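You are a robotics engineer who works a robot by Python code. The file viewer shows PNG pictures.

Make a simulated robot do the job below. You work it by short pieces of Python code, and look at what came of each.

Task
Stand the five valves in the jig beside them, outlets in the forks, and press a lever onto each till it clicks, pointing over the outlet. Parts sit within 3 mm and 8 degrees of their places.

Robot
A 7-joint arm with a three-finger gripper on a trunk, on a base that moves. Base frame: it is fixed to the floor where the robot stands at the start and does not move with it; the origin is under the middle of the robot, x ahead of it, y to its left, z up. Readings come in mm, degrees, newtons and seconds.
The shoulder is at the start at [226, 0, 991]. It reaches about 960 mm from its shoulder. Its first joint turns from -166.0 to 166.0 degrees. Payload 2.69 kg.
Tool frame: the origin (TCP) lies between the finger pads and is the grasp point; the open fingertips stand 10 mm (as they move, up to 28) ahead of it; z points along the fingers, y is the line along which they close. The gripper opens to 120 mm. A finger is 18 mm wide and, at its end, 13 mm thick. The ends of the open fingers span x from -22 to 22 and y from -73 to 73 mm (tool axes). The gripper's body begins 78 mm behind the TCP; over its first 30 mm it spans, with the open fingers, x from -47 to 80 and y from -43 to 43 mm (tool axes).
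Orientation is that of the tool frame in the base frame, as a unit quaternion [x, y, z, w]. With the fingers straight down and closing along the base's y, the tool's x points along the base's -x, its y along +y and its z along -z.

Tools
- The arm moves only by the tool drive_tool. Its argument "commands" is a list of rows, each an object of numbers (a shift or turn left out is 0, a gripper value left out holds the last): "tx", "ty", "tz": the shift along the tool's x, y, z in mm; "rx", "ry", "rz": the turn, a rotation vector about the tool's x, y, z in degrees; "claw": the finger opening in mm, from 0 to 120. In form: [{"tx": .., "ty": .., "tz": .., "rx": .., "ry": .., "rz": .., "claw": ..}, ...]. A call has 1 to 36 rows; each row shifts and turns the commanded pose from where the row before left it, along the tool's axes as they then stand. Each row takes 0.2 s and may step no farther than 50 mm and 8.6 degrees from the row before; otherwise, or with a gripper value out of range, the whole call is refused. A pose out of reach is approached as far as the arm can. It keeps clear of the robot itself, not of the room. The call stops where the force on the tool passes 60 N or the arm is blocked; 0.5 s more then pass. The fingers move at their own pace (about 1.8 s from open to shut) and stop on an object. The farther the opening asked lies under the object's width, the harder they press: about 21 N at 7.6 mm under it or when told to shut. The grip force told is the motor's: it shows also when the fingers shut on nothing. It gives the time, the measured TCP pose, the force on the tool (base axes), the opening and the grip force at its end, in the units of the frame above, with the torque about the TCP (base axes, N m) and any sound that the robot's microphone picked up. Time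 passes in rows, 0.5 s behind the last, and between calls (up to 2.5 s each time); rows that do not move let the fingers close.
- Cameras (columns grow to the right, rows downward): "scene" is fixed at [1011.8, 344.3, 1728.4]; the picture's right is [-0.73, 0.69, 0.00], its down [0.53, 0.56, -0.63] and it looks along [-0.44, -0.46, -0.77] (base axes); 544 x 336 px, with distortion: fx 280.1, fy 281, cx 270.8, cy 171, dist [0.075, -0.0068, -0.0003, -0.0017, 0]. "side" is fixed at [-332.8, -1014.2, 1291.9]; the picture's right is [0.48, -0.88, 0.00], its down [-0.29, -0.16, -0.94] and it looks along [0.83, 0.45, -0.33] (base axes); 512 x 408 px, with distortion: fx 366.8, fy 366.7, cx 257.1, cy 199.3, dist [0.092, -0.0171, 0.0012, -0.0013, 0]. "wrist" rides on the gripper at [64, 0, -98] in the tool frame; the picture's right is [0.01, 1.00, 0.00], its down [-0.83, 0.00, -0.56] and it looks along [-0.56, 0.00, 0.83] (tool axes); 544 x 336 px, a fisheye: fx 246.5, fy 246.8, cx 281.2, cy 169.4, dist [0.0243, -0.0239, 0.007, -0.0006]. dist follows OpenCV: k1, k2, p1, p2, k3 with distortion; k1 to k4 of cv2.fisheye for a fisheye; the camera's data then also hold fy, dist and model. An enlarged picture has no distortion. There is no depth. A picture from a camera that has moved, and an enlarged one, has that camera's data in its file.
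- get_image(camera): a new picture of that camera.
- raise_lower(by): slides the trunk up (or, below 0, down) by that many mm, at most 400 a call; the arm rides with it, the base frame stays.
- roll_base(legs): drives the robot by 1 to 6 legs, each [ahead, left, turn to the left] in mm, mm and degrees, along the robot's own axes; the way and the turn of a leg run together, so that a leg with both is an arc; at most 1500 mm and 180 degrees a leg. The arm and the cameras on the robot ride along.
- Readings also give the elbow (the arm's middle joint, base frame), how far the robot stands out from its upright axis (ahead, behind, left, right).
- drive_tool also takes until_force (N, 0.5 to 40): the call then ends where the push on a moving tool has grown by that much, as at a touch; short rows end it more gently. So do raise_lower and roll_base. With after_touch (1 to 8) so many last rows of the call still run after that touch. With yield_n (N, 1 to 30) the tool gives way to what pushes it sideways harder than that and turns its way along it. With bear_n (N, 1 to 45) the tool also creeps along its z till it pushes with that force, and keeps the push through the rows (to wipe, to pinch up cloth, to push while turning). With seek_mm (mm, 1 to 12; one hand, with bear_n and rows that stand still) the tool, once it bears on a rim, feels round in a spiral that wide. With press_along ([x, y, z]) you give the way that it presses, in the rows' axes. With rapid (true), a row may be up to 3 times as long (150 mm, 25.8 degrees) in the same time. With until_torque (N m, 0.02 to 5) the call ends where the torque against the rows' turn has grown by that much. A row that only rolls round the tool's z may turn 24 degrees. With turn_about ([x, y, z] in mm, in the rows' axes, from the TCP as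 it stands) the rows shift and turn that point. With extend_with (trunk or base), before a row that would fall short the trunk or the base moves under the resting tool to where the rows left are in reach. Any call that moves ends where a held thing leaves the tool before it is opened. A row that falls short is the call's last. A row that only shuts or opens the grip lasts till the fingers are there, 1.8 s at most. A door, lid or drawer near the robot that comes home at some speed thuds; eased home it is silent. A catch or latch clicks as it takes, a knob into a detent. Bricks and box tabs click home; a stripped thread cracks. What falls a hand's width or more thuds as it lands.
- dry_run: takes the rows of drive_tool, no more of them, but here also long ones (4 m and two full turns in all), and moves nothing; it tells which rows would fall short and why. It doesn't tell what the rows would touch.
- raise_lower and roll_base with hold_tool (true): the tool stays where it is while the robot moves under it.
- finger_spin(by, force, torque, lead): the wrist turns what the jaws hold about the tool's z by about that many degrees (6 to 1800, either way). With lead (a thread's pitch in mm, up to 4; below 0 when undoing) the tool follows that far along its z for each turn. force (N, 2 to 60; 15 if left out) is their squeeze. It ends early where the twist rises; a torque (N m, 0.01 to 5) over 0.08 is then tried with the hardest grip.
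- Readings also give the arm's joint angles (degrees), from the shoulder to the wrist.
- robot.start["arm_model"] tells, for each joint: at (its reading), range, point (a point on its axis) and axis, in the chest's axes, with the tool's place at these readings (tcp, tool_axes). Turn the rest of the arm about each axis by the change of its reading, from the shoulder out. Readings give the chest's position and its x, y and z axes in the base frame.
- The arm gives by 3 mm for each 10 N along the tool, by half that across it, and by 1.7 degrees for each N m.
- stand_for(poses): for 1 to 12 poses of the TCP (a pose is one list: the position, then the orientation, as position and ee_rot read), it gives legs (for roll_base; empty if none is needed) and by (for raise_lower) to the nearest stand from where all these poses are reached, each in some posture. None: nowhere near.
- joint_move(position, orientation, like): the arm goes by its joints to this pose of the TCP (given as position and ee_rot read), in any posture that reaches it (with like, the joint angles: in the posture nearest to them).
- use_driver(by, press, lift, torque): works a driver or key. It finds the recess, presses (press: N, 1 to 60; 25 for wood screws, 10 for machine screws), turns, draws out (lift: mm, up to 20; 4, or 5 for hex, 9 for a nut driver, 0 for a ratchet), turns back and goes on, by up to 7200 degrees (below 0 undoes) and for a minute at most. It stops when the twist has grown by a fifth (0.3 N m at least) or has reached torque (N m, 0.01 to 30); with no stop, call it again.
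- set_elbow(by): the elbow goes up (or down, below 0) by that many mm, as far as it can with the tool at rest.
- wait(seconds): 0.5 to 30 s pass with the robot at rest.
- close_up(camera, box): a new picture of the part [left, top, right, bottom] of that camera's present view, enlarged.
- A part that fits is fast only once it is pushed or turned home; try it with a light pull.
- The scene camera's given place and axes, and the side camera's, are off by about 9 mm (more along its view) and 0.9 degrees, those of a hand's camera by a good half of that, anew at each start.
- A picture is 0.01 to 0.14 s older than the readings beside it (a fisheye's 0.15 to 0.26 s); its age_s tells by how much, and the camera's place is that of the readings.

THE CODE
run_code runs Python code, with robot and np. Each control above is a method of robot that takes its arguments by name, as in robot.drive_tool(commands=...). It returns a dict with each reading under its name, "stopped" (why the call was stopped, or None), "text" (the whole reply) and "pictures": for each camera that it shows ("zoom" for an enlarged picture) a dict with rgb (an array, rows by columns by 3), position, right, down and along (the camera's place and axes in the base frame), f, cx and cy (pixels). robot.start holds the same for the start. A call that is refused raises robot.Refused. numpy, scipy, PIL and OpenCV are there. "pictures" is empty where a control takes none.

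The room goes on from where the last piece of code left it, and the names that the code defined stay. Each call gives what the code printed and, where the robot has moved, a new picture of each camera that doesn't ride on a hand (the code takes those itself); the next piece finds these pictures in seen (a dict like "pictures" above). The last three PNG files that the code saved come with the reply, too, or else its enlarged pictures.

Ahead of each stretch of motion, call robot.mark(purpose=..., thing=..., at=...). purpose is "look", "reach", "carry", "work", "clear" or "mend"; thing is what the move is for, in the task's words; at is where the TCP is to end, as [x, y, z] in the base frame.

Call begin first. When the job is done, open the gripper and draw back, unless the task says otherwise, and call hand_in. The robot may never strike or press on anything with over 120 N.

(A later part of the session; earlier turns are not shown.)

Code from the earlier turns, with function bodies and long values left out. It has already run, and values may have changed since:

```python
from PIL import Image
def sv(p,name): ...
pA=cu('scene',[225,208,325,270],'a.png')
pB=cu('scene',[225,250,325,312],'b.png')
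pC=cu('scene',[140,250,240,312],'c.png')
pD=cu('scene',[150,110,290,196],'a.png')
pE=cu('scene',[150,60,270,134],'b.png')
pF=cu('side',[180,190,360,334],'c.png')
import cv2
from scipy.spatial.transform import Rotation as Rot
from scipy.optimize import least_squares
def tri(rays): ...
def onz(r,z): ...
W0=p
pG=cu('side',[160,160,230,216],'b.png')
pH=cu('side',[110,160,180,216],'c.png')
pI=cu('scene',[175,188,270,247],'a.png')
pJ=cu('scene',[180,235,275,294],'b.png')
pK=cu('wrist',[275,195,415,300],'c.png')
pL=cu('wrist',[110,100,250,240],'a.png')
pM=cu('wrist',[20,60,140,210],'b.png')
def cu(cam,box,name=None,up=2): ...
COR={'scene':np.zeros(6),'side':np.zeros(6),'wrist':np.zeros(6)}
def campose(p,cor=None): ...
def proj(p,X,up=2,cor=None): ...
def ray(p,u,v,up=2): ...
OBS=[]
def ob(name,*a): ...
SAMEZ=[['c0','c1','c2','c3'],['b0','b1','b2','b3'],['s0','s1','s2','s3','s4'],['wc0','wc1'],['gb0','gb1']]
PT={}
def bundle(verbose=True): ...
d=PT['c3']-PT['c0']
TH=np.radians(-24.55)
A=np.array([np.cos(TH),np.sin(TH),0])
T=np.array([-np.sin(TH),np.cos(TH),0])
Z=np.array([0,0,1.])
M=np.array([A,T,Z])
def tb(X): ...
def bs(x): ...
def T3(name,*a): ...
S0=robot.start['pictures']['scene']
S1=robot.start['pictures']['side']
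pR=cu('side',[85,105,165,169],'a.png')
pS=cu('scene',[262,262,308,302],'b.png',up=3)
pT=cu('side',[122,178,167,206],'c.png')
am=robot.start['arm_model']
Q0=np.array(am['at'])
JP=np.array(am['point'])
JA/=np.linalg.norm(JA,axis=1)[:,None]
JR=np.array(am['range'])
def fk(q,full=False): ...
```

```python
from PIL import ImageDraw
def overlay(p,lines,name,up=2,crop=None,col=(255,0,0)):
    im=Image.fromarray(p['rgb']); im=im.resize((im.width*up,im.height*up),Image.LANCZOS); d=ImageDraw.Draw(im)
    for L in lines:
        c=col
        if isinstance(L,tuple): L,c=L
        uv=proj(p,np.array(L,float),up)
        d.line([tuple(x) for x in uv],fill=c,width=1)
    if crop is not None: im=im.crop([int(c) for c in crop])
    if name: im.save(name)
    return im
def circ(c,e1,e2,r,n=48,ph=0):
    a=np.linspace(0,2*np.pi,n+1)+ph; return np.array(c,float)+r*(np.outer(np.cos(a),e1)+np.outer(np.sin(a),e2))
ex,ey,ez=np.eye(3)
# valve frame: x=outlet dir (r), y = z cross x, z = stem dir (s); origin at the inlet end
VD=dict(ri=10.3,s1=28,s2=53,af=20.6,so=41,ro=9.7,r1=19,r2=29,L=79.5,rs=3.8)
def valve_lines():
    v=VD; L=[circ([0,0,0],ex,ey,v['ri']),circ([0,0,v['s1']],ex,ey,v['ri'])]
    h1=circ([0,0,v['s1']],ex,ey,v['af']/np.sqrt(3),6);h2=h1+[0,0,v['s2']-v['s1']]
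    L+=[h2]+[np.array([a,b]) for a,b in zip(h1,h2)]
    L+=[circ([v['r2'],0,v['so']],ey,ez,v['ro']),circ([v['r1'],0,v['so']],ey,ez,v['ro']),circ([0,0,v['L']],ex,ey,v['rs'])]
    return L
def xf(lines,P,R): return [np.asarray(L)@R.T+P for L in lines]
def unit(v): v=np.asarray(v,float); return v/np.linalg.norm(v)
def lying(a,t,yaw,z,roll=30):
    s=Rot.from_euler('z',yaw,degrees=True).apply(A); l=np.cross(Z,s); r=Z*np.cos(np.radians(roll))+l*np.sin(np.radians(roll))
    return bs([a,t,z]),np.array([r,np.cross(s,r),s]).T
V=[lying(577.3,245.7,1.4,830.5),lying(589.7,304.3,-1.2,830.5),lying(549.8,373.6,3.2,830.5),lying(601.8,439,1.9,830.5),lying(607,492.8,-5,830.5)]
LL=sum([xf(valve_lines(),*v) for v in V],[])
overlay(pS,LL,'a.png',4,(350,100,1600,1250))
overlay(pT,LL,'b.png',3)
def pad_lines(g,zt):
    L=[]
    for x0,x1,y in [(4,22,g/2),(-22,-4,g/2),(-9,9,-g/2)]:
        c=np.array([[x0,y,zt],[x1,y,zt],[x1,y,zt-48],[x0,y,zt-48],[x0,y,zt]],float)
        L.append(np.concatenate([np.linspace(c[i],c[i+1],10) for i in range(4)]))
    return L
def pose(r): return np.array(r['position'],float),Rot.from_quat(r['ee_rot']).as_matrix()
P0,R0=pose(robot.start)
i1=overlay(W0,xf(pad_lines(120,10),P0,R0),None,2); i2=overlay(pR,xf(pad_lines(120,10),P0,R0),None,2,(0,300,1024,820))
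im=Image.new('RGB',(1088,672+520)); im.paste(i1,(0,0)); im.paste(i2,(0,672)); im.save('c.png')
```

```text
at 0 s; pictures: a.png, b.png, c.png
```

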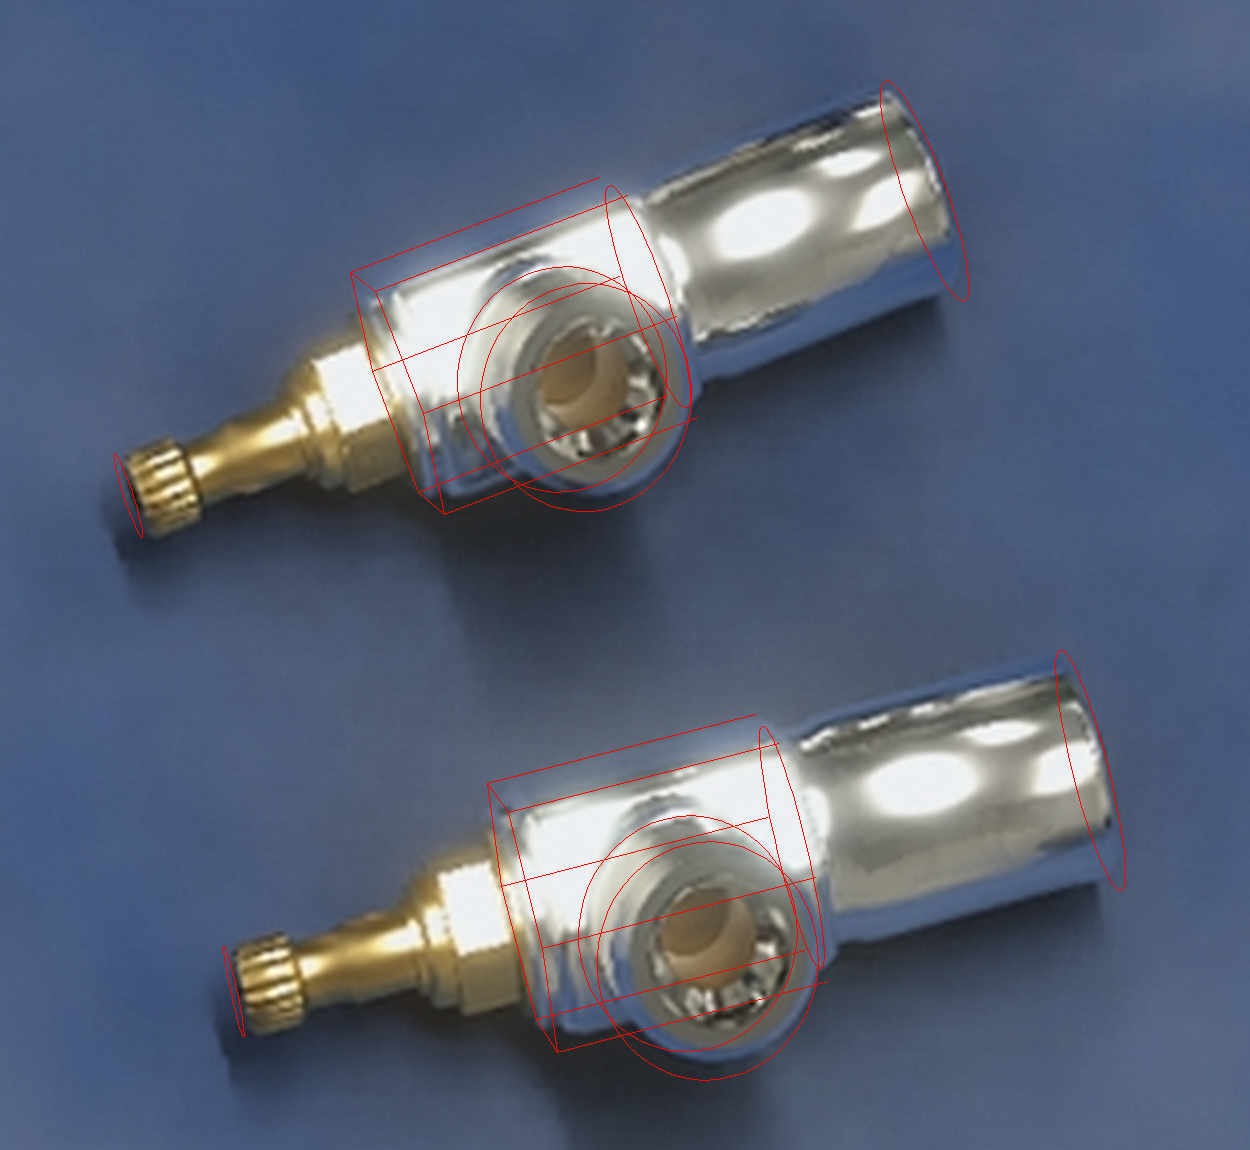

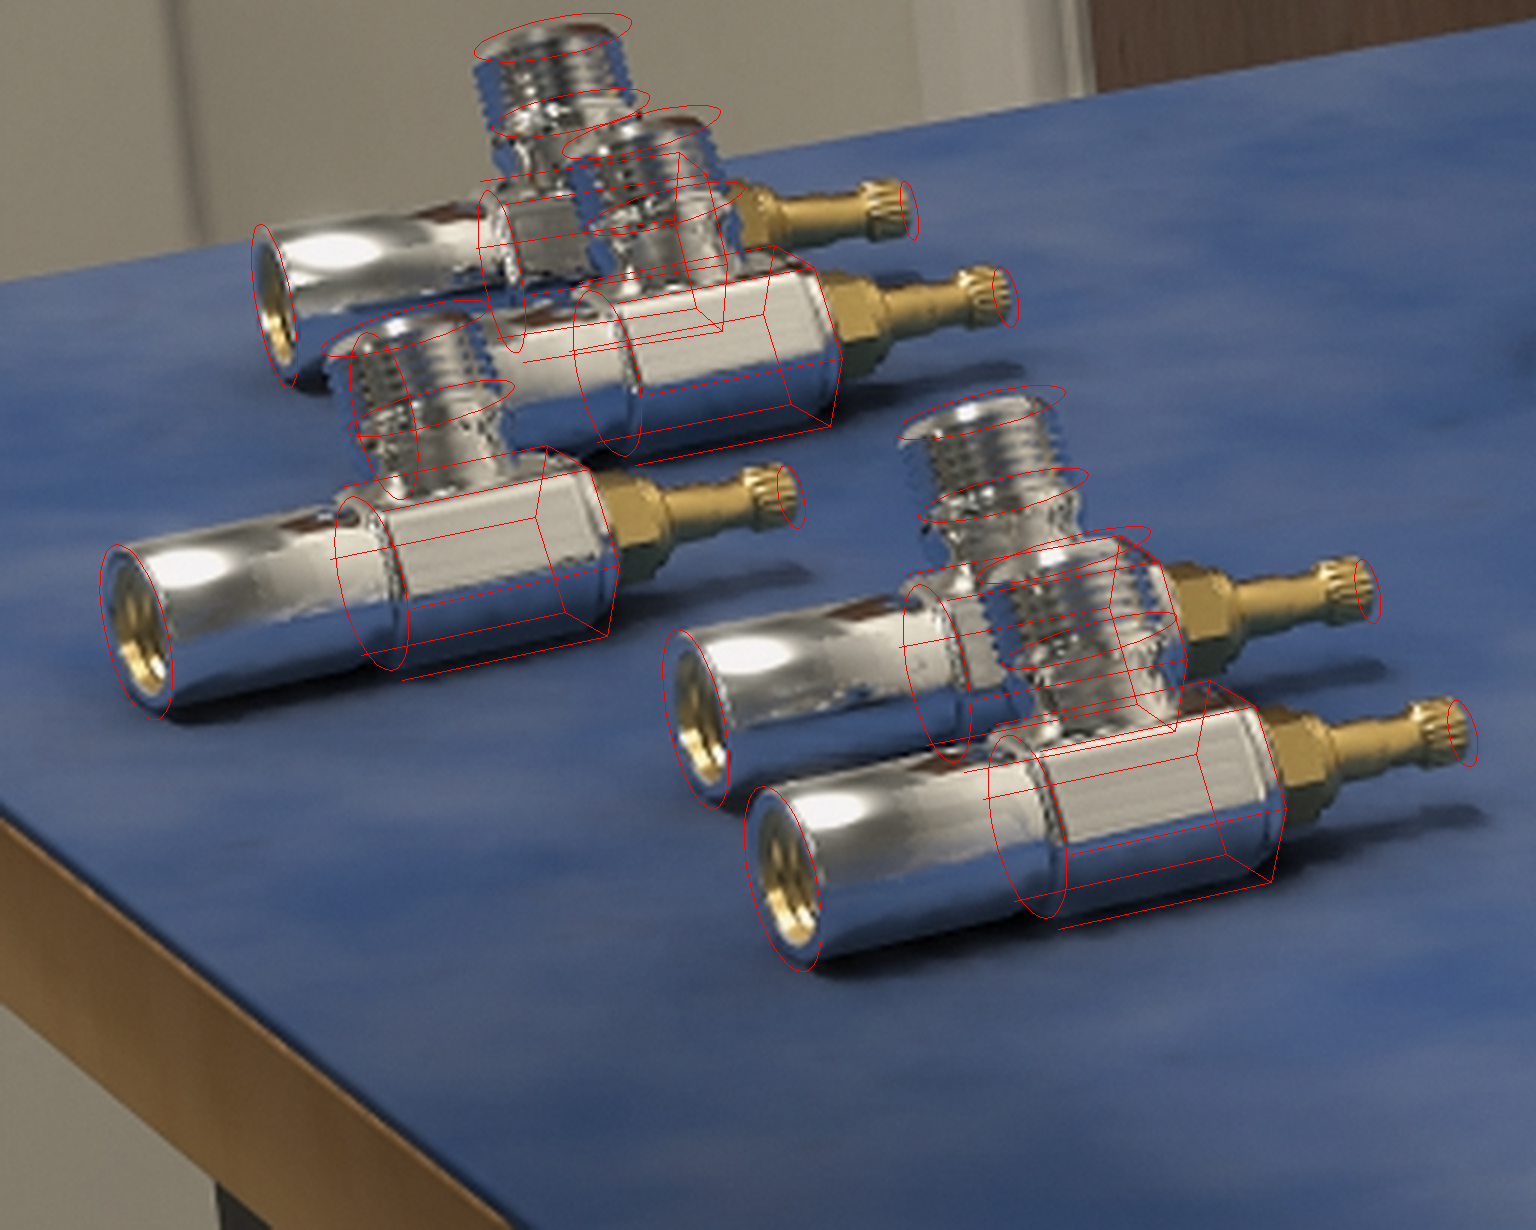

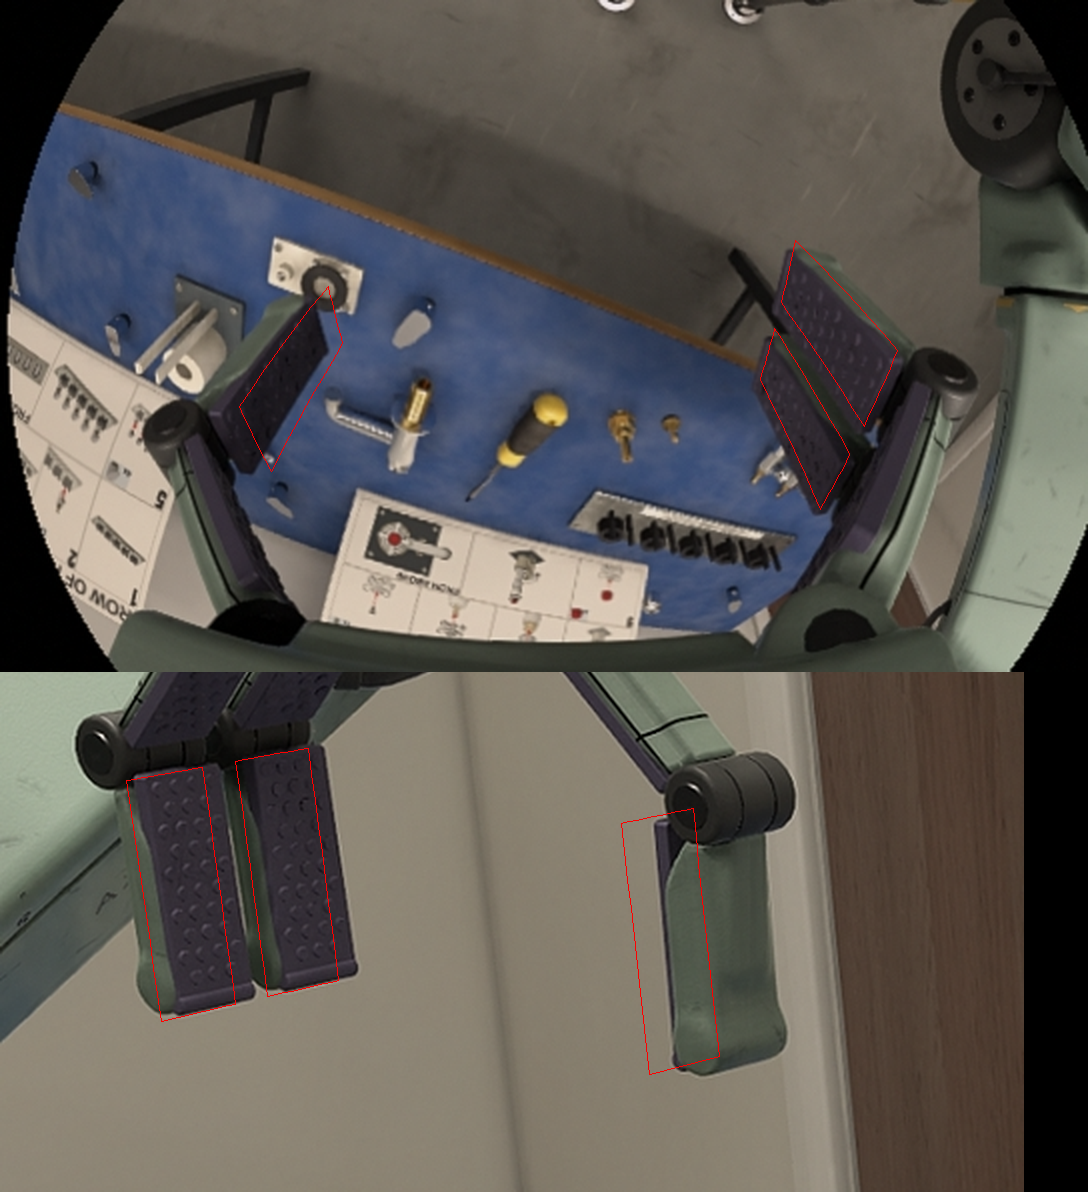

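```python
from scipy.spatial.transform import Slerp
from scipy.ndimage import gaussian_filter1d
VD.update(ri=10,af=20,s2=52,ro=9.25,r1=18,r2=28,L=78.6,so=40.7,rs=4)
ST={'P':P0.copy(),'R':R0.copy(),'last':robot.start,'claw':120.}
def rows_of(poses,P,R,claws=None):
    rows=[]
    for i,(p,r) in enumerate(poses):
        d=R.T@(p-P); w=np.degrees(Rot.from_matrix(R.T@r).as_rotvec())
        row=dict(zip(['tx','ty','tz','rx','ry','rz'],[float(x) for x in np.r_[d,w]]))
        if claws is not None and claws[i] is not None: row['claw']=float(claws[i])
        rows.append(row); P,R=p,r
    return rows
def path(wps,v=40,w=7.5,blend=0.8,start=None,nmin=1):
    wps=[start or (ST['P'],ST['R'])]+list(wps)
    c=[0]
    vs=np.broadcast_to(v,len(wps)-1)
    for (p,r),(q,s),vv in zip(wps[:-1],wps[1:],vs):
        c.append(c[-1]+max(np.linalg.norm(q-p)/vv,np.degrees(Rot.from_matrix(r.T@s).magnitude())/w,1e-3))
    c=np.array(c); pad=2.0*blend if c[-1]>1 else 0
    u=np.arange(-pad-3,c[-1]+pad+3,0.02); uc=np.clip(u,0,c[-1])
    Pp=np.array([np.interp(uc,c,[x[0][k] for x in wps]) for k in range(3)]).T
    Q=Slerp(c,Rot.from_matrix([x[1] for x in wps]))(uc).as_quat()
    for i in range(1,len(Q)):
        if Q[i]@Q[i-1]<0: Q[i]*=-1
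    if pad: Pp=gaussian_filter1d(Pp,blend/0.02,axis=0,mode='nearest'); Q=gaussian_filter1d(Q,blend/0.02,axis=0,mode='nearest')
    n=max(nmin,int(np.ceil(c[-1]+1.4*pad))); us=np.linspace(-0.7*pad,c[-1]+0.7*pad,n+1)[1:]
    out=[(np.array([np.interp(x,u,Pp[:,k]) for k in range(3)]),Rot.from_quat([np.interp(x,u,Q[:,k]) for k in range(4)]).as_matrix()) for x in us]
    out[-1]=wps[-1]
    return out
def report(r):
    P,R=pose(r); ST['last']=r
    print('t',r['time_s'],'stop',r['stopped'],'| tcp',tb(P),'err',tb(P-ST['P']),'rot err',tb(np.degrees(Rot.from_matrix(R@ST['R'].T).as_rotvec())),'F',tb(r['ft_force']),'Tq',tb(r['ft_torque']),'gap',r['finger_gap'],'grip',r['grip_force'])
    print('   q',r['joint angles'],'elbow',tb(r['elbow']),'chest',r['chest position'],{k:r[k] for k in r if k not in robot.start})
def run(poses,claw=None,extra=None,**kw):
    claws=claw if isinstance(claw,list) else [claw]*len(poses)
    rows=rows_of(poses,ST['P'],ST['R'],claws)+(extra or [])
    r=robot.drive_tool(commands=rows,**kw)
    if poses: ST['P'],ST['R']=poses[-1][0].copy(),poses[-1][1].copy()
    report(r)
    if r['stopped']: print(r['text']); ST['P'],ST['R']=pose(r)
    return r
def go(wps,claw=None,v=40,w=7.5,blend=0.8,extra=None,**kw): return run(path(wps,v,w,blend),claw,extra,**kw)
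ZT=27.5
def grip_in_valve(phi=80,delta=28,s_edge=47.0,wlow=-9.2):
    ph,de=np.radians([phi,delta])
    wv=np.array([np.cos(de),np.sin(de),0.]); yv=np.array([-np.sin(de),np.cos(de),0.])
    zt=-np.sin(ph)*wv-np.cos(ph)*ez; xt=np.cross(yv,zt)
    w0=wlow+22*np.cos(ph); s0=s_edge+(9+w0*np.cos(ph))/np.sin(ph)
    return w0*wv+s0*ez-ZT*zt,np.array([xt,yv,zt]).T
def comp(a,b): return a[0]+a[1]@b[0],a[1]@b[1]
def inv(a): return -a[1].T@a[0],a[1].T
def up(a,d): return a[0]+Z*d,a[1]
RUP=np.array([-A,-T,Z]).T
SL=[(bs([790.6,123+61.9*i,830.4]),RUP) for i in range(5)]
G=grip_in_valve(); print(G)
ps=[]
for i in range(5):
    g=comp(V[i],G); s=comp(SL[i],G); ps+=[up(g,100),g,up(g,100),up(s,50),s,up(s,60)]
r=robot.dry_run(commands=rows_of(ps,P0,R0)); print(r['text'])
```

```text
(array([19.16, 10.19, 59.97]), array([[-0.15, -0.47, -0.87],
       [-0.08,  0.88, -0.46],
       [ 0.98,  0.  , -0.17]]))
would fall short: row 23, 24, 28, 29, 30 (row 23: joint 2, 5 at its end (1 is at the shoulder); short by 49.0 mm and 0.0 degrees; another posture of the arm reaches the last pose; with extend_with the robot looks for a place from which the rows are in reach)
at 0 s; pictures: scene, side
```

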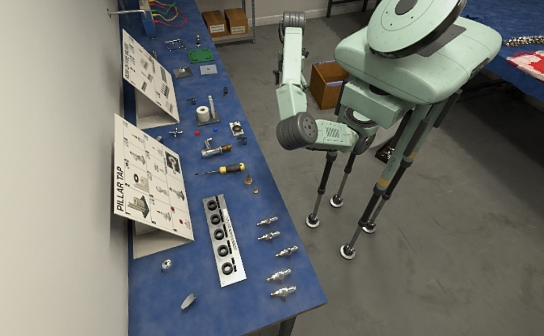

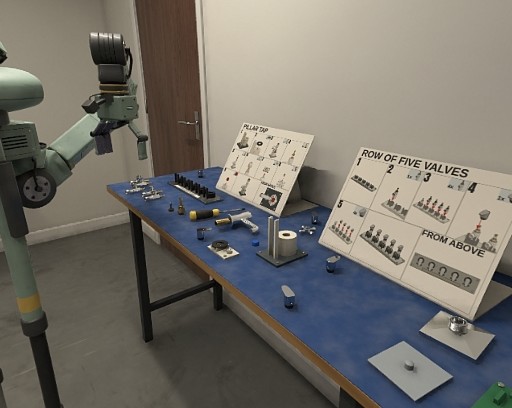

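```python
def rx(a,ax): return Rot.from_rotvec(np.radians(a)*np.array(ax,float)).as_matrix()
# axes at zero
def axes_at(q):
    R=np.eye(3);out=[]
    for i in range(7):
        out.append(R@JA[i]); R=R@Rot.from_rotvec(JA[i]*np.radians(q[i]-Q0[i])).as_matrix()
    return np.array(out)
AX0=np.round(axes_at(np.zeros(7))); print(AX0)
RT0=np.diag([-1.,1,-1])
def ik_sw(P,R,sh,head,sw):
    Rb=rx(head,Z); W=Rb.T@(P-235.4*R[:,2]-sh); Rt=Rb.T@R; d=np.linalg.norm(W); L=np.hypot(360,35.3); b=np.degrees(np.arctan2(35.3,360))
    if d>2*L: return None
    q4=2*np.degrees(np.arccos(d/2/L))+2*b
    E0=np.array([35.3,0,-360]); W0_=E0+rx(q4,AX0[3])@np.array([-35.3,0,-360])
    if abs(np.linalg.norm(W0_)-d)>1: print('bad')
    n=W/d; u=unit(Z-n*n[2]); l=np.cross(u,n); E=W/2+np.sqrt(L*L-d*d/4)*(u*np.cos(np.radians(sw))+l*np.sin(np.radians(sw)))
    def fr(w,e): a=unit(w); c=unit(np.cross(w,e)); return np.array([a,np.cross(c,a),c]).T
    R3=fr(W,E)@fr(W0_,E0).T
    def dec(Rm,ax):
        e=Rot.from_matrix(Rm).as_euler('ZYZ',degrees=True); o=[]
        for f in (e,np.array([e[0]+180,-e[1],e[2]+180])):
            o.append((f*np.array([ax[0][2],ax[1][1],ax[2][2]])+180)%360-180)
        return o
    a=[x for x in dec(R3,AX0[:3]) if x[1]>0][0]
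    Rw=(R3@rx(q4,AX0[3])).T@Rt@RT0.T
    w=sorted(dec(Rw,AX0[4:]),key=lambda x:-x[1])
    return np.r_[a,q4,w[0]],np.r_[a,q4,w[1]],Rb@E+sh
SH=np.array([225.5,0.3,990.5])
for sw in (20,30,40,50): print(sw,ik_sw(P0,R0,SH,0,sw))
for nm,g in [('v0',comp(V[0],G)),('v4',comp(V[4],G)),('s0',comp(SL[0],G)),('s2',comp(SL[2],G)),('s4',comp(SL[4],G))]:
    print(nm)
    for sw in (-90,-70,-50,-30,30,50,70,90):
        a,b,E=ik_sw(*g,SH,0,sw); print('  ',sw,a.round(),b[4:].round(),tb(E).round())
```

```text
[[ 0.  0. -1.]
 [ 0. -1.  0.]
 [ 0.  0. -1.]
 [ 0. -1.  0.]
 [ 0. -0. -1.]
 [ 0. -1.  0.]
 [ 0. -0. -1.]]
20 (array([-57.46, 157.96,  36.54, 114.11,  12.98,  84.06,  90.8 ]), array([ -57.46,  157.96,   36.54,  114.11, -167.02,  -84.06,  -89.2 ]), array([ 301.75,   80.73, 1334.83]))
30 (array([-42.27, 152.44,  44.91, 114.11,  19.1 ,  86.38,  82.71]), array([ -42.27,  152.44,   44.91,  114.11, -160.9 ,  -86.38,  -97.29]), array([ 349.12,   78.99, 1321.21]))
40 (array([-31.04, 146.27,  49.14, 114.11,  24.83,  89.53,  74.93]), array([ -31.04,  146.27,   49.14,  114.11, -155.17,  -89.53, -105.07]), array([ 394.07,   70.59, 1302.73]))
50 (array([-22.07, 139.83,  50.88, 114.11,  30.09,  93.4 ,  67.48]), array([ -22.07,  139.83,   50.88,  114.11, -149.91,  -93.4 , -112.52]), array([ 435.22,   55.79, 1279.95]))
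v0
   -90 [ 57.  97. -82. 102. -73. 102.  71.] [ 107. -102. -109.] [ 525.  -68. 1037.]
   -70 [ 57. 112. -94. 102. -61.  88.  65.] [ 119.  -88. -115.] [ 505.  -58. 1124.]
   -50 [  54.  127. -109.  102.  -47.   75.   55.] [ 133.  -75. -125.] [ 477.  -21. 1200.]
   -30 [  44.  141. -129.  102.  -30.   66.   42.] [ 150.  -66. -138.] [ 445.   41. 1256.]
   30 [-32. 141. 129. 102.  32.  67.  -8.] [-148.  -67.  172.] [ 361.  284. 1256.]
   50 [-43. 127. 109. 102.  49.  77. -20.] [-131.  -77.  160.] [ 349.  352. 1200.]
   70 [-46. 112.  94. 102.  62.  89. -29.] [-118.  -89.  151.] [ 347.  399. 1124.]
   90 [-46.  97.  82. 102.  74. 104. -35.] [-106. -104.  145.] [ 358.  419. 1037.]
v4
   -90 [ 18.  97. -86.  64. -76. 101.  77.] [ 104. -101. -103.] [ 556.  168. 1037.]
   -70 [  17.  108. -103.   64.  -60.   92.   73.] [ 120.  -92. -107.] [ 544.  171. 1091.]
   -50 [  13.  117. -121.   64.  -42.   83.   67.] [ 138.  -83. -113.] [ 521.  188. 1139.]
   -30 [   5.  125. -143.   64.  -24.   78.   58.] [ 156.  -78. -122.] [ 491.  218. 1174.]
   30 [-33. 125. 143.  64.  34.  81.  27.] [-146.  -81. -153.] [ 391.  344. 1174.]
   50 [-41. 117. 121.  64.  52.  88.  19.] [-128.  -88. -161.] [ 369.  380. 1139.]
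   70 [-45. 108. 103.  64.  69.  97.  14.] [-111.  -97. -166.] [ 357.  406. 1091.]
   90 [-46.  97.  86.  64.  86. 107.  11.] [ -94. -107. -169.] [ 357.  419. 1037.]
s0
   -90 [ 103.   86.  -98.  128. -172.   23.   76.] [   8.  -23. -104.] [ 311. -250.  961.]
   -70 [  99.  104. -107.  128.  157.   26.  120.] [-23. -26. -60.] [ 332. -236. 1065.]
   -50 [  91.  120. -119.  128.  139.   36.  151.] [-41. -36. -29.] [ 359. -188. 1157.]
   -30 [  78.  135. -136.  128.  133.   48.  170.] [-47. -48. -10.] [ 389. -111. 1225.]
   30 [  -1.  135.  136.  128.  143.   86. -147.] [-37. -86.  33.] [ 464.  189. 1225.]
   50 [ -14.  120.  119.  128.  152.   95. -132.] [-28. -95.  48.] [ 473.  271. 1157.]
   70 [ -22.  104.  107.  128.  163.  102. -115.] [ -17. -102.   65.] [ 472.  326. 1065.]
   90 [-26.  86.  98. 128. 177. 105. -97.] [  -3. -105.   83.] [460. 348. 961.]
s2
   -90 [  85.   86.  -98.  130. -178.   43.   85.] [  2. -43. -95.] [ 415. -199.  961.]
   -70 [  80.  104. -107.  130.  171.   44.  111.] [ -9. -44. -69.] [ 430. -179. 1066.]
   -50 [  73.  120. -119.  130.  162.   48.  136.] [-18. -48. -44.] [ 440. -124. 1158.]
   -30 [  59.  135. -136.  130.  157.   54.  158.] [-23. -54. -22.] [ 444.  -40. 1227.]
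   30 [ -21.  135.  136.  130.  159.   76. -147.] [-21. -76.  33.] [ 415.  270. 1227.]
   50 [ -34.  120.  119.  130.  165.   82. -129.] [-15. -82.  51.] [ 396.  351. 1158.]
   70 [ -42.  104.  107.  130.  171.   86. -112.] [ -9. -86.  68.] [ 376.  404. 1066.]
   90 [-46.  86.  98. 130. 179.  87. -93.] [ -1. -87.  87.] [357. 421. 961.]
s4
   -90 [  63.   86.  -98.  124. -178.   58.   88.] [  2. -58. -92.] [ 506. -104.  961.]
   -70 [  60.  103. -107.  124.  180.   57.  109.] [ -0. -57. -71.] [ 513.  -81. 1063.]
   -50 [  52.  120. -119.  124.  178.   58.  130.] [ -2. -58. -50.] [ 505.  -28. 1153.]
   -30 [  39.  133. -137.  124.  176.   59.  151.] [ -4. -59. -29.] [ 482.   50. 1219.]
   30 [ -36.  133.  137.  124.  175.   63. -148.] [ -5. -63.  32.] [ 361.  327. 1219.]
   50 [ -50.  120.  119.  124.  176.   65. -129.] [ -4. -65.  51.] [ 320.  396. 1153.]
   70 [ -58.  103.  107.  124.  177.   66. -109.] [ -3. -66.  71.] [ 287.  439. 1063.]
   90 [-61.  86.  98. 124. 178.  67. -90.] [ -2. -67.  90.] [265. 449. 961.]
at 0 s; pictures: none, as the robot has not moved
```

```python
def margin(g,sh,head=0,sws=range(30,100,3)):
    best=(-99,None)
    for sw in sws:
        o=ik_sw(*g,sh,head,sw)
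        if o is None: return -99,None
        q=o[0]; m=np.minimum(q-JR[:,0],JR[:,1]-q); m[1]+=6
        if m.min()>best[0] and q[1]<=123: best=(m.min(),q)
    return best
GP=[comp(V[0],G),comp(V[4],G),up(comp(V[4],G),80),comp(SL[0],G),up(comp(SL[0],G),60),comp(SL[4],G),up(comp(SL[4],G),60)]
for z in (990,1035):
  for a in (100,150,205,260):
    print(z,a,[(t,int(min(margin(g,bs([a,t,z]))[0] for g in GP))) for t in (180,220,260,300,340,380)])
for g in GP: print(margin(g,bs([205,300,990])))
```

```text
990 100 [(180, 1), (220, 5), (260, 7), (300, 9), (340, 12), (380, 13)]
990 150 [(180, 0), (220, 2), (260, 6), (300, 8), (340, 10), (380, 12)]
990 205 [(180, -3), (220, 0), (260, 4), (300, 7), (340, 8), (380, 9)]
990 260 [(180, -6), (220, -2), (260, 2), (300, 2), (340, 1), (380, 3)]
1035 100 [(180, 0), (220, 4), (260, 7), (300, 9), (340, 11), (380, 13)]
1035 150 [(180, -3), (220, 0), (260, 4), (300, 8), (340, 10), (380, 13)]
1035 205 [(180, -7), (220, -2), (260, 2), (300, 7), (340, 9), (380, 11)]
1035 260 [(180, -6), (220, -4), (260, 0), (300, 4), (340, 5), (380, 7)]
(np.float64(23.784474685038333), array([-25.34, 106.22,  87.91, 107.21,  64.33,  90.73, -58.27]))
(np.float64(20.189050580446292), array([-43.55, 109.81,  95.2 ,  92.95,  65.43,  93.03, -17.62]))
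(np.float64(14.839035953812527), array([-43.39, 115.16,  89.85,  88.18,  60.23, 100.01, -15.74]))
(np.float64(10.19918253321589), array([  20.19,  118.17,  123.24,  109.94,  133.55,  104.8 , -133.85]))
(np.float64(8.720069381492806), array([  15.42,  121.28,  114.59,  110.7 ,  132.63,  105.93, -126.54]))
(np.float64(7.954037149959333), array([ -20.36,  122.05,  120.05,  129.74,  155.37,   90.68, -132.69]))
(np.float64(10.248573837421532), array([ -29.18,  119.75,  104.98,  130.6 ,  152.59,   90.89, -120.25]))
at 0 s; pictures: none, as the robot has not moved
```

```python
g0=comp(V[0],G)
robot.mark(purpose='reach',thing='first valve',at=[float(x) for x in g0[0]])
r=robot.roll_base(legs=[[40,265,0]]); print(r['text'])
ST['P'],ST['R']=pose(r); ST['last']=r
def wimg(name='a.png'):
    p=robot.get_image(camera='wrist')['pictures']['wrist']; p['cam']='wrist'
    if name: Image.fromarray(p['rgb']).resize((1088,672),Image.LANCZOS).save(name)
    return p
W1=wimg()
ps=[]
for i in range(5):
    g=comp(V[i],G); s=comp(SL[i],G); ps+=[up(g,80),g,up(g,80),up(s,50),s,up(s,60)]
r=robot.dry_run(commands=rows_of(ps,ST['P'],ST['R'])); print(r['text'])
```

```text
time_s: 2.5
position: [354.3, -13.0, 1096.4]
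ee_rot: [0.003, 1.0, -0.001, 0.0]
ft_force: [-0.5, 0.6, -0.1]
ft_torque: [-0.03, 0.01, -0.01]
finger_gap: 120.0
grip_force: 0.0
joint angles: [2.2, 117.3, 47.0, 114.3, 44.3, 111.2, 43.5]
elbow: [573.8, 231.6, 1176.1]
trunk travel left (down, up): [-568.0, 45.0]
robot x, y, heading: [41.1, 267.0, -0.2]
stands out: [611.0, 306.0, 306.0, 361.0]
chest position: [166.3, 268.2, 990.9]
chest axes: [[1.0, -0.0021, -0.0001], [0.0021, 1.0, -0.0012], [0.0001, 0.0012, 1.0]]
every row is in reach
at 3 s; pictures: scene, side, a.png
```

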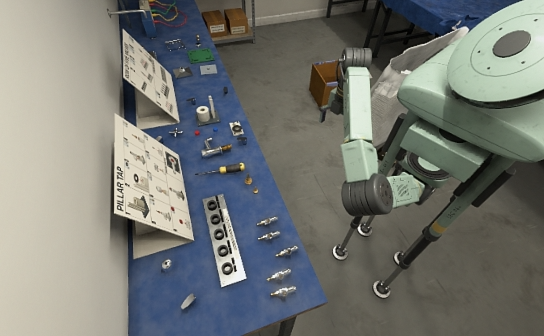

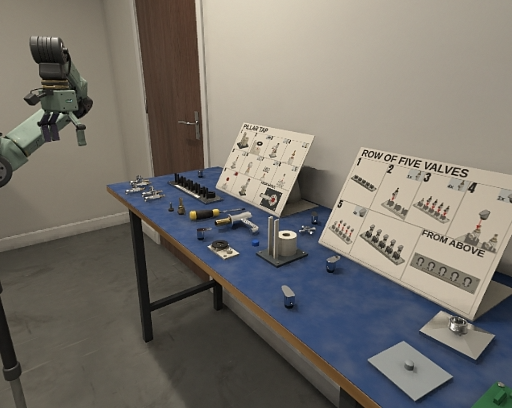

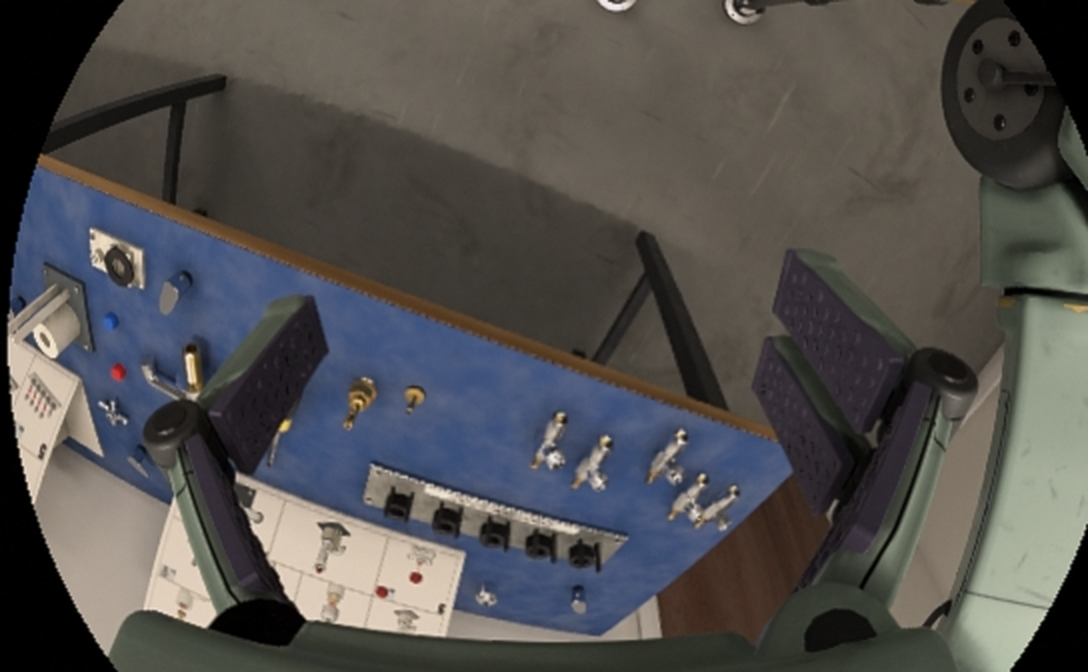

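```python
pU=cu('wrist',[165,180,320,310],'a.png')
pV=cu('wrist',[255,190,380,280],'b.png')
ST['P'],ST['R']=pose(robot.get_image(camera='wrist')) if 'position' in robot.get_image(camera='wrist') else (ST['P'],ST['R'])
def back(g,d): return g[0]-g[1][:,2]*d,g[1]
pp=path([back(g0,90)],w=8.2); print(len(pp))
r=run(pp,claw=34)
W2=wimg('c.png')
```

```text
22
t 7.2 stop None | tcp [650.   249.74 939.8 ] err [-2.78 -1.65 -0.97] rot err [-0.17  0.09  0.29] F [0.19 0.31 1.  ] Tq [-0.06 -0.01 -0.02] gap 34.6 grip 0.1
   q [-8.7, 115.2, 92.0, 80.4, 55.9, 97.3, -49.5] elbow [ 423.02  502.59 1142.  ] chest [166.3, 266.3, 990.3] {"joints allow a turn about the tool's z of": [230.0, -120.0]}
at 7 s; pictures: scene, side, a.png, b.png, c.png
```

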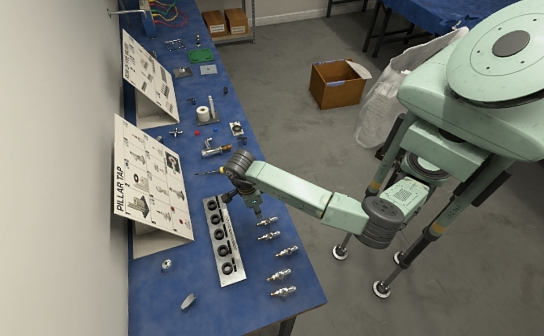

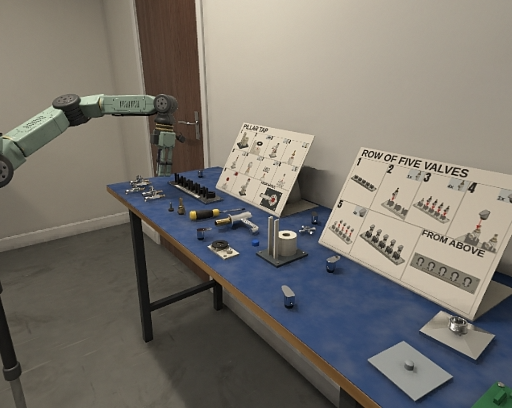

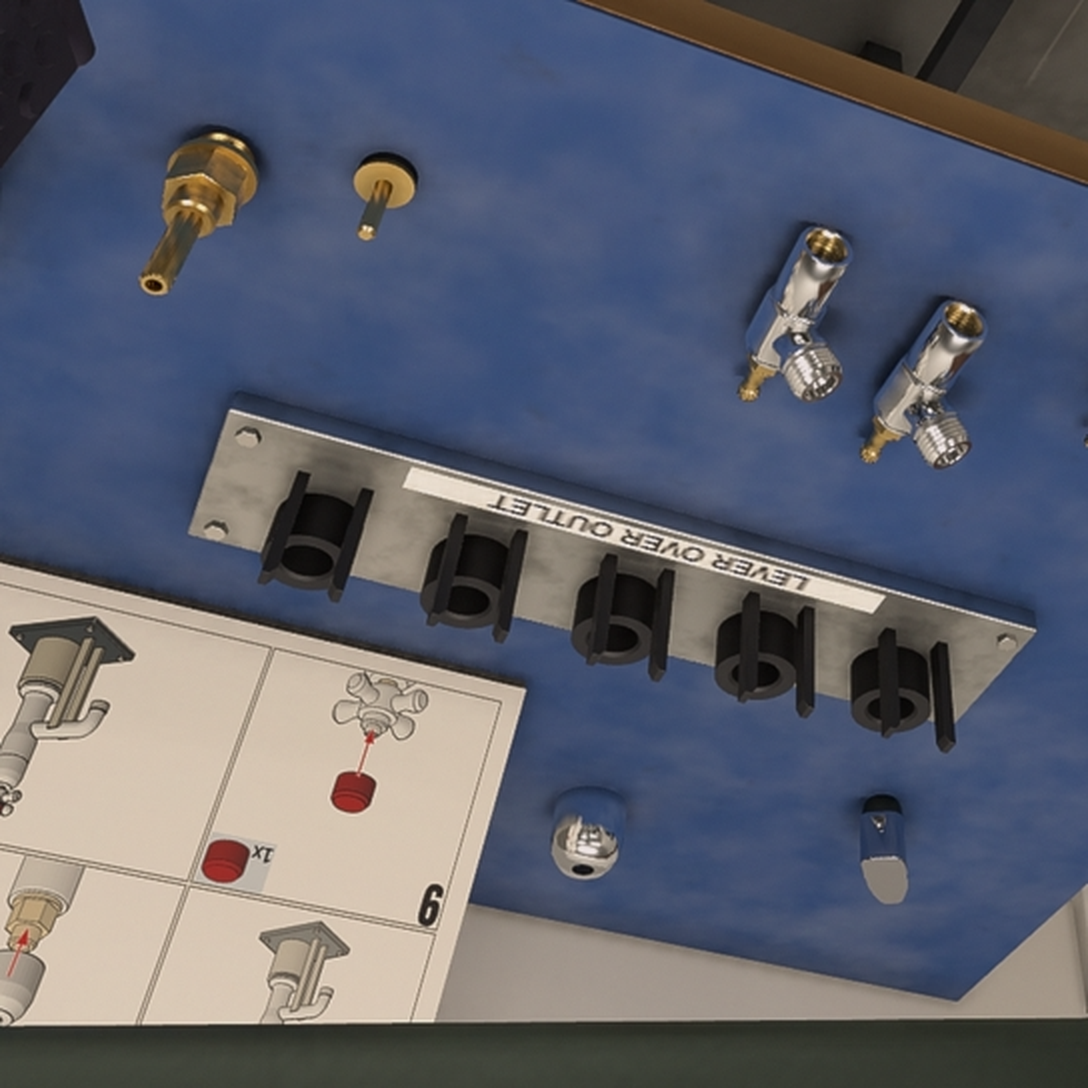

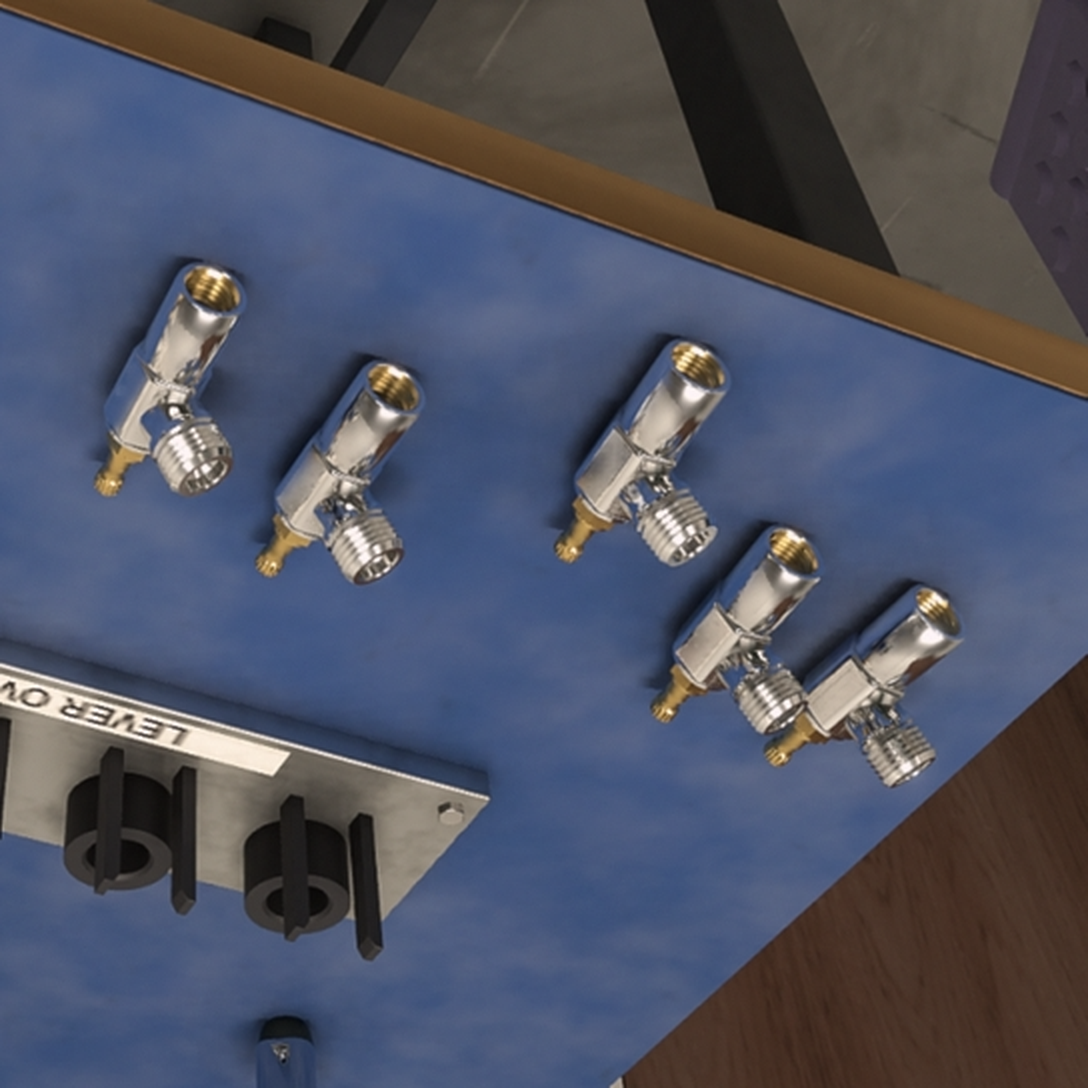

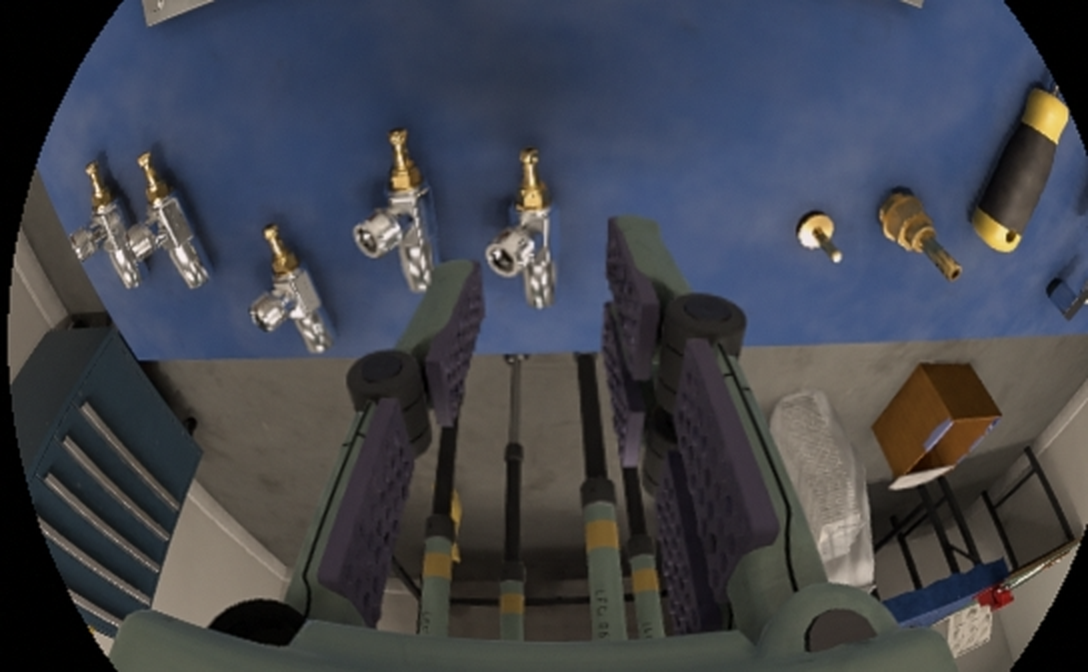

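```python
pW=cu('wrist',[165,50,345,190],'a.png')
pX=cu('wrist',[30,60,190,185],'b.png')
pY=cu('wrist',[385,80,495,150],'c.png')
print(r['text'])
```

```text
time_s: 7.2
position: [695.0, -42.9, 939.8]
ee_rot: [0.976, -0.199, -0.09, 0.001]
ft_force: [0.3, 0.2, 1.0]
ft_torque: [-0.06, 0.02, -0.02]
finger_gap: 34.6
grip_force: 0.1
joint angles: [-8.7, 115.2, 92.0, 80.4, 55.9, 97.3, -49.5]
elbow: [593.6, 281.4, 1142.0]
joints allow a turn about the tool's z of: [230.0, -120.0]
trunk travel left (down, up): [-568.0, 45.0]
robot x, y, heading: [43.2, 265.4, -0.1]
stands out: [760.0, 306.0, 306.0, 363.0]
chest position: [166.3, 266.3, 990.3]
chest axes: [[1.0, -0.0021, -0.0001], [0.0021, 1.0, -0.0001], [0.0001, 0.0001, 1.0]]
at 7 s; pictures: a.png, b.png, c.png
```

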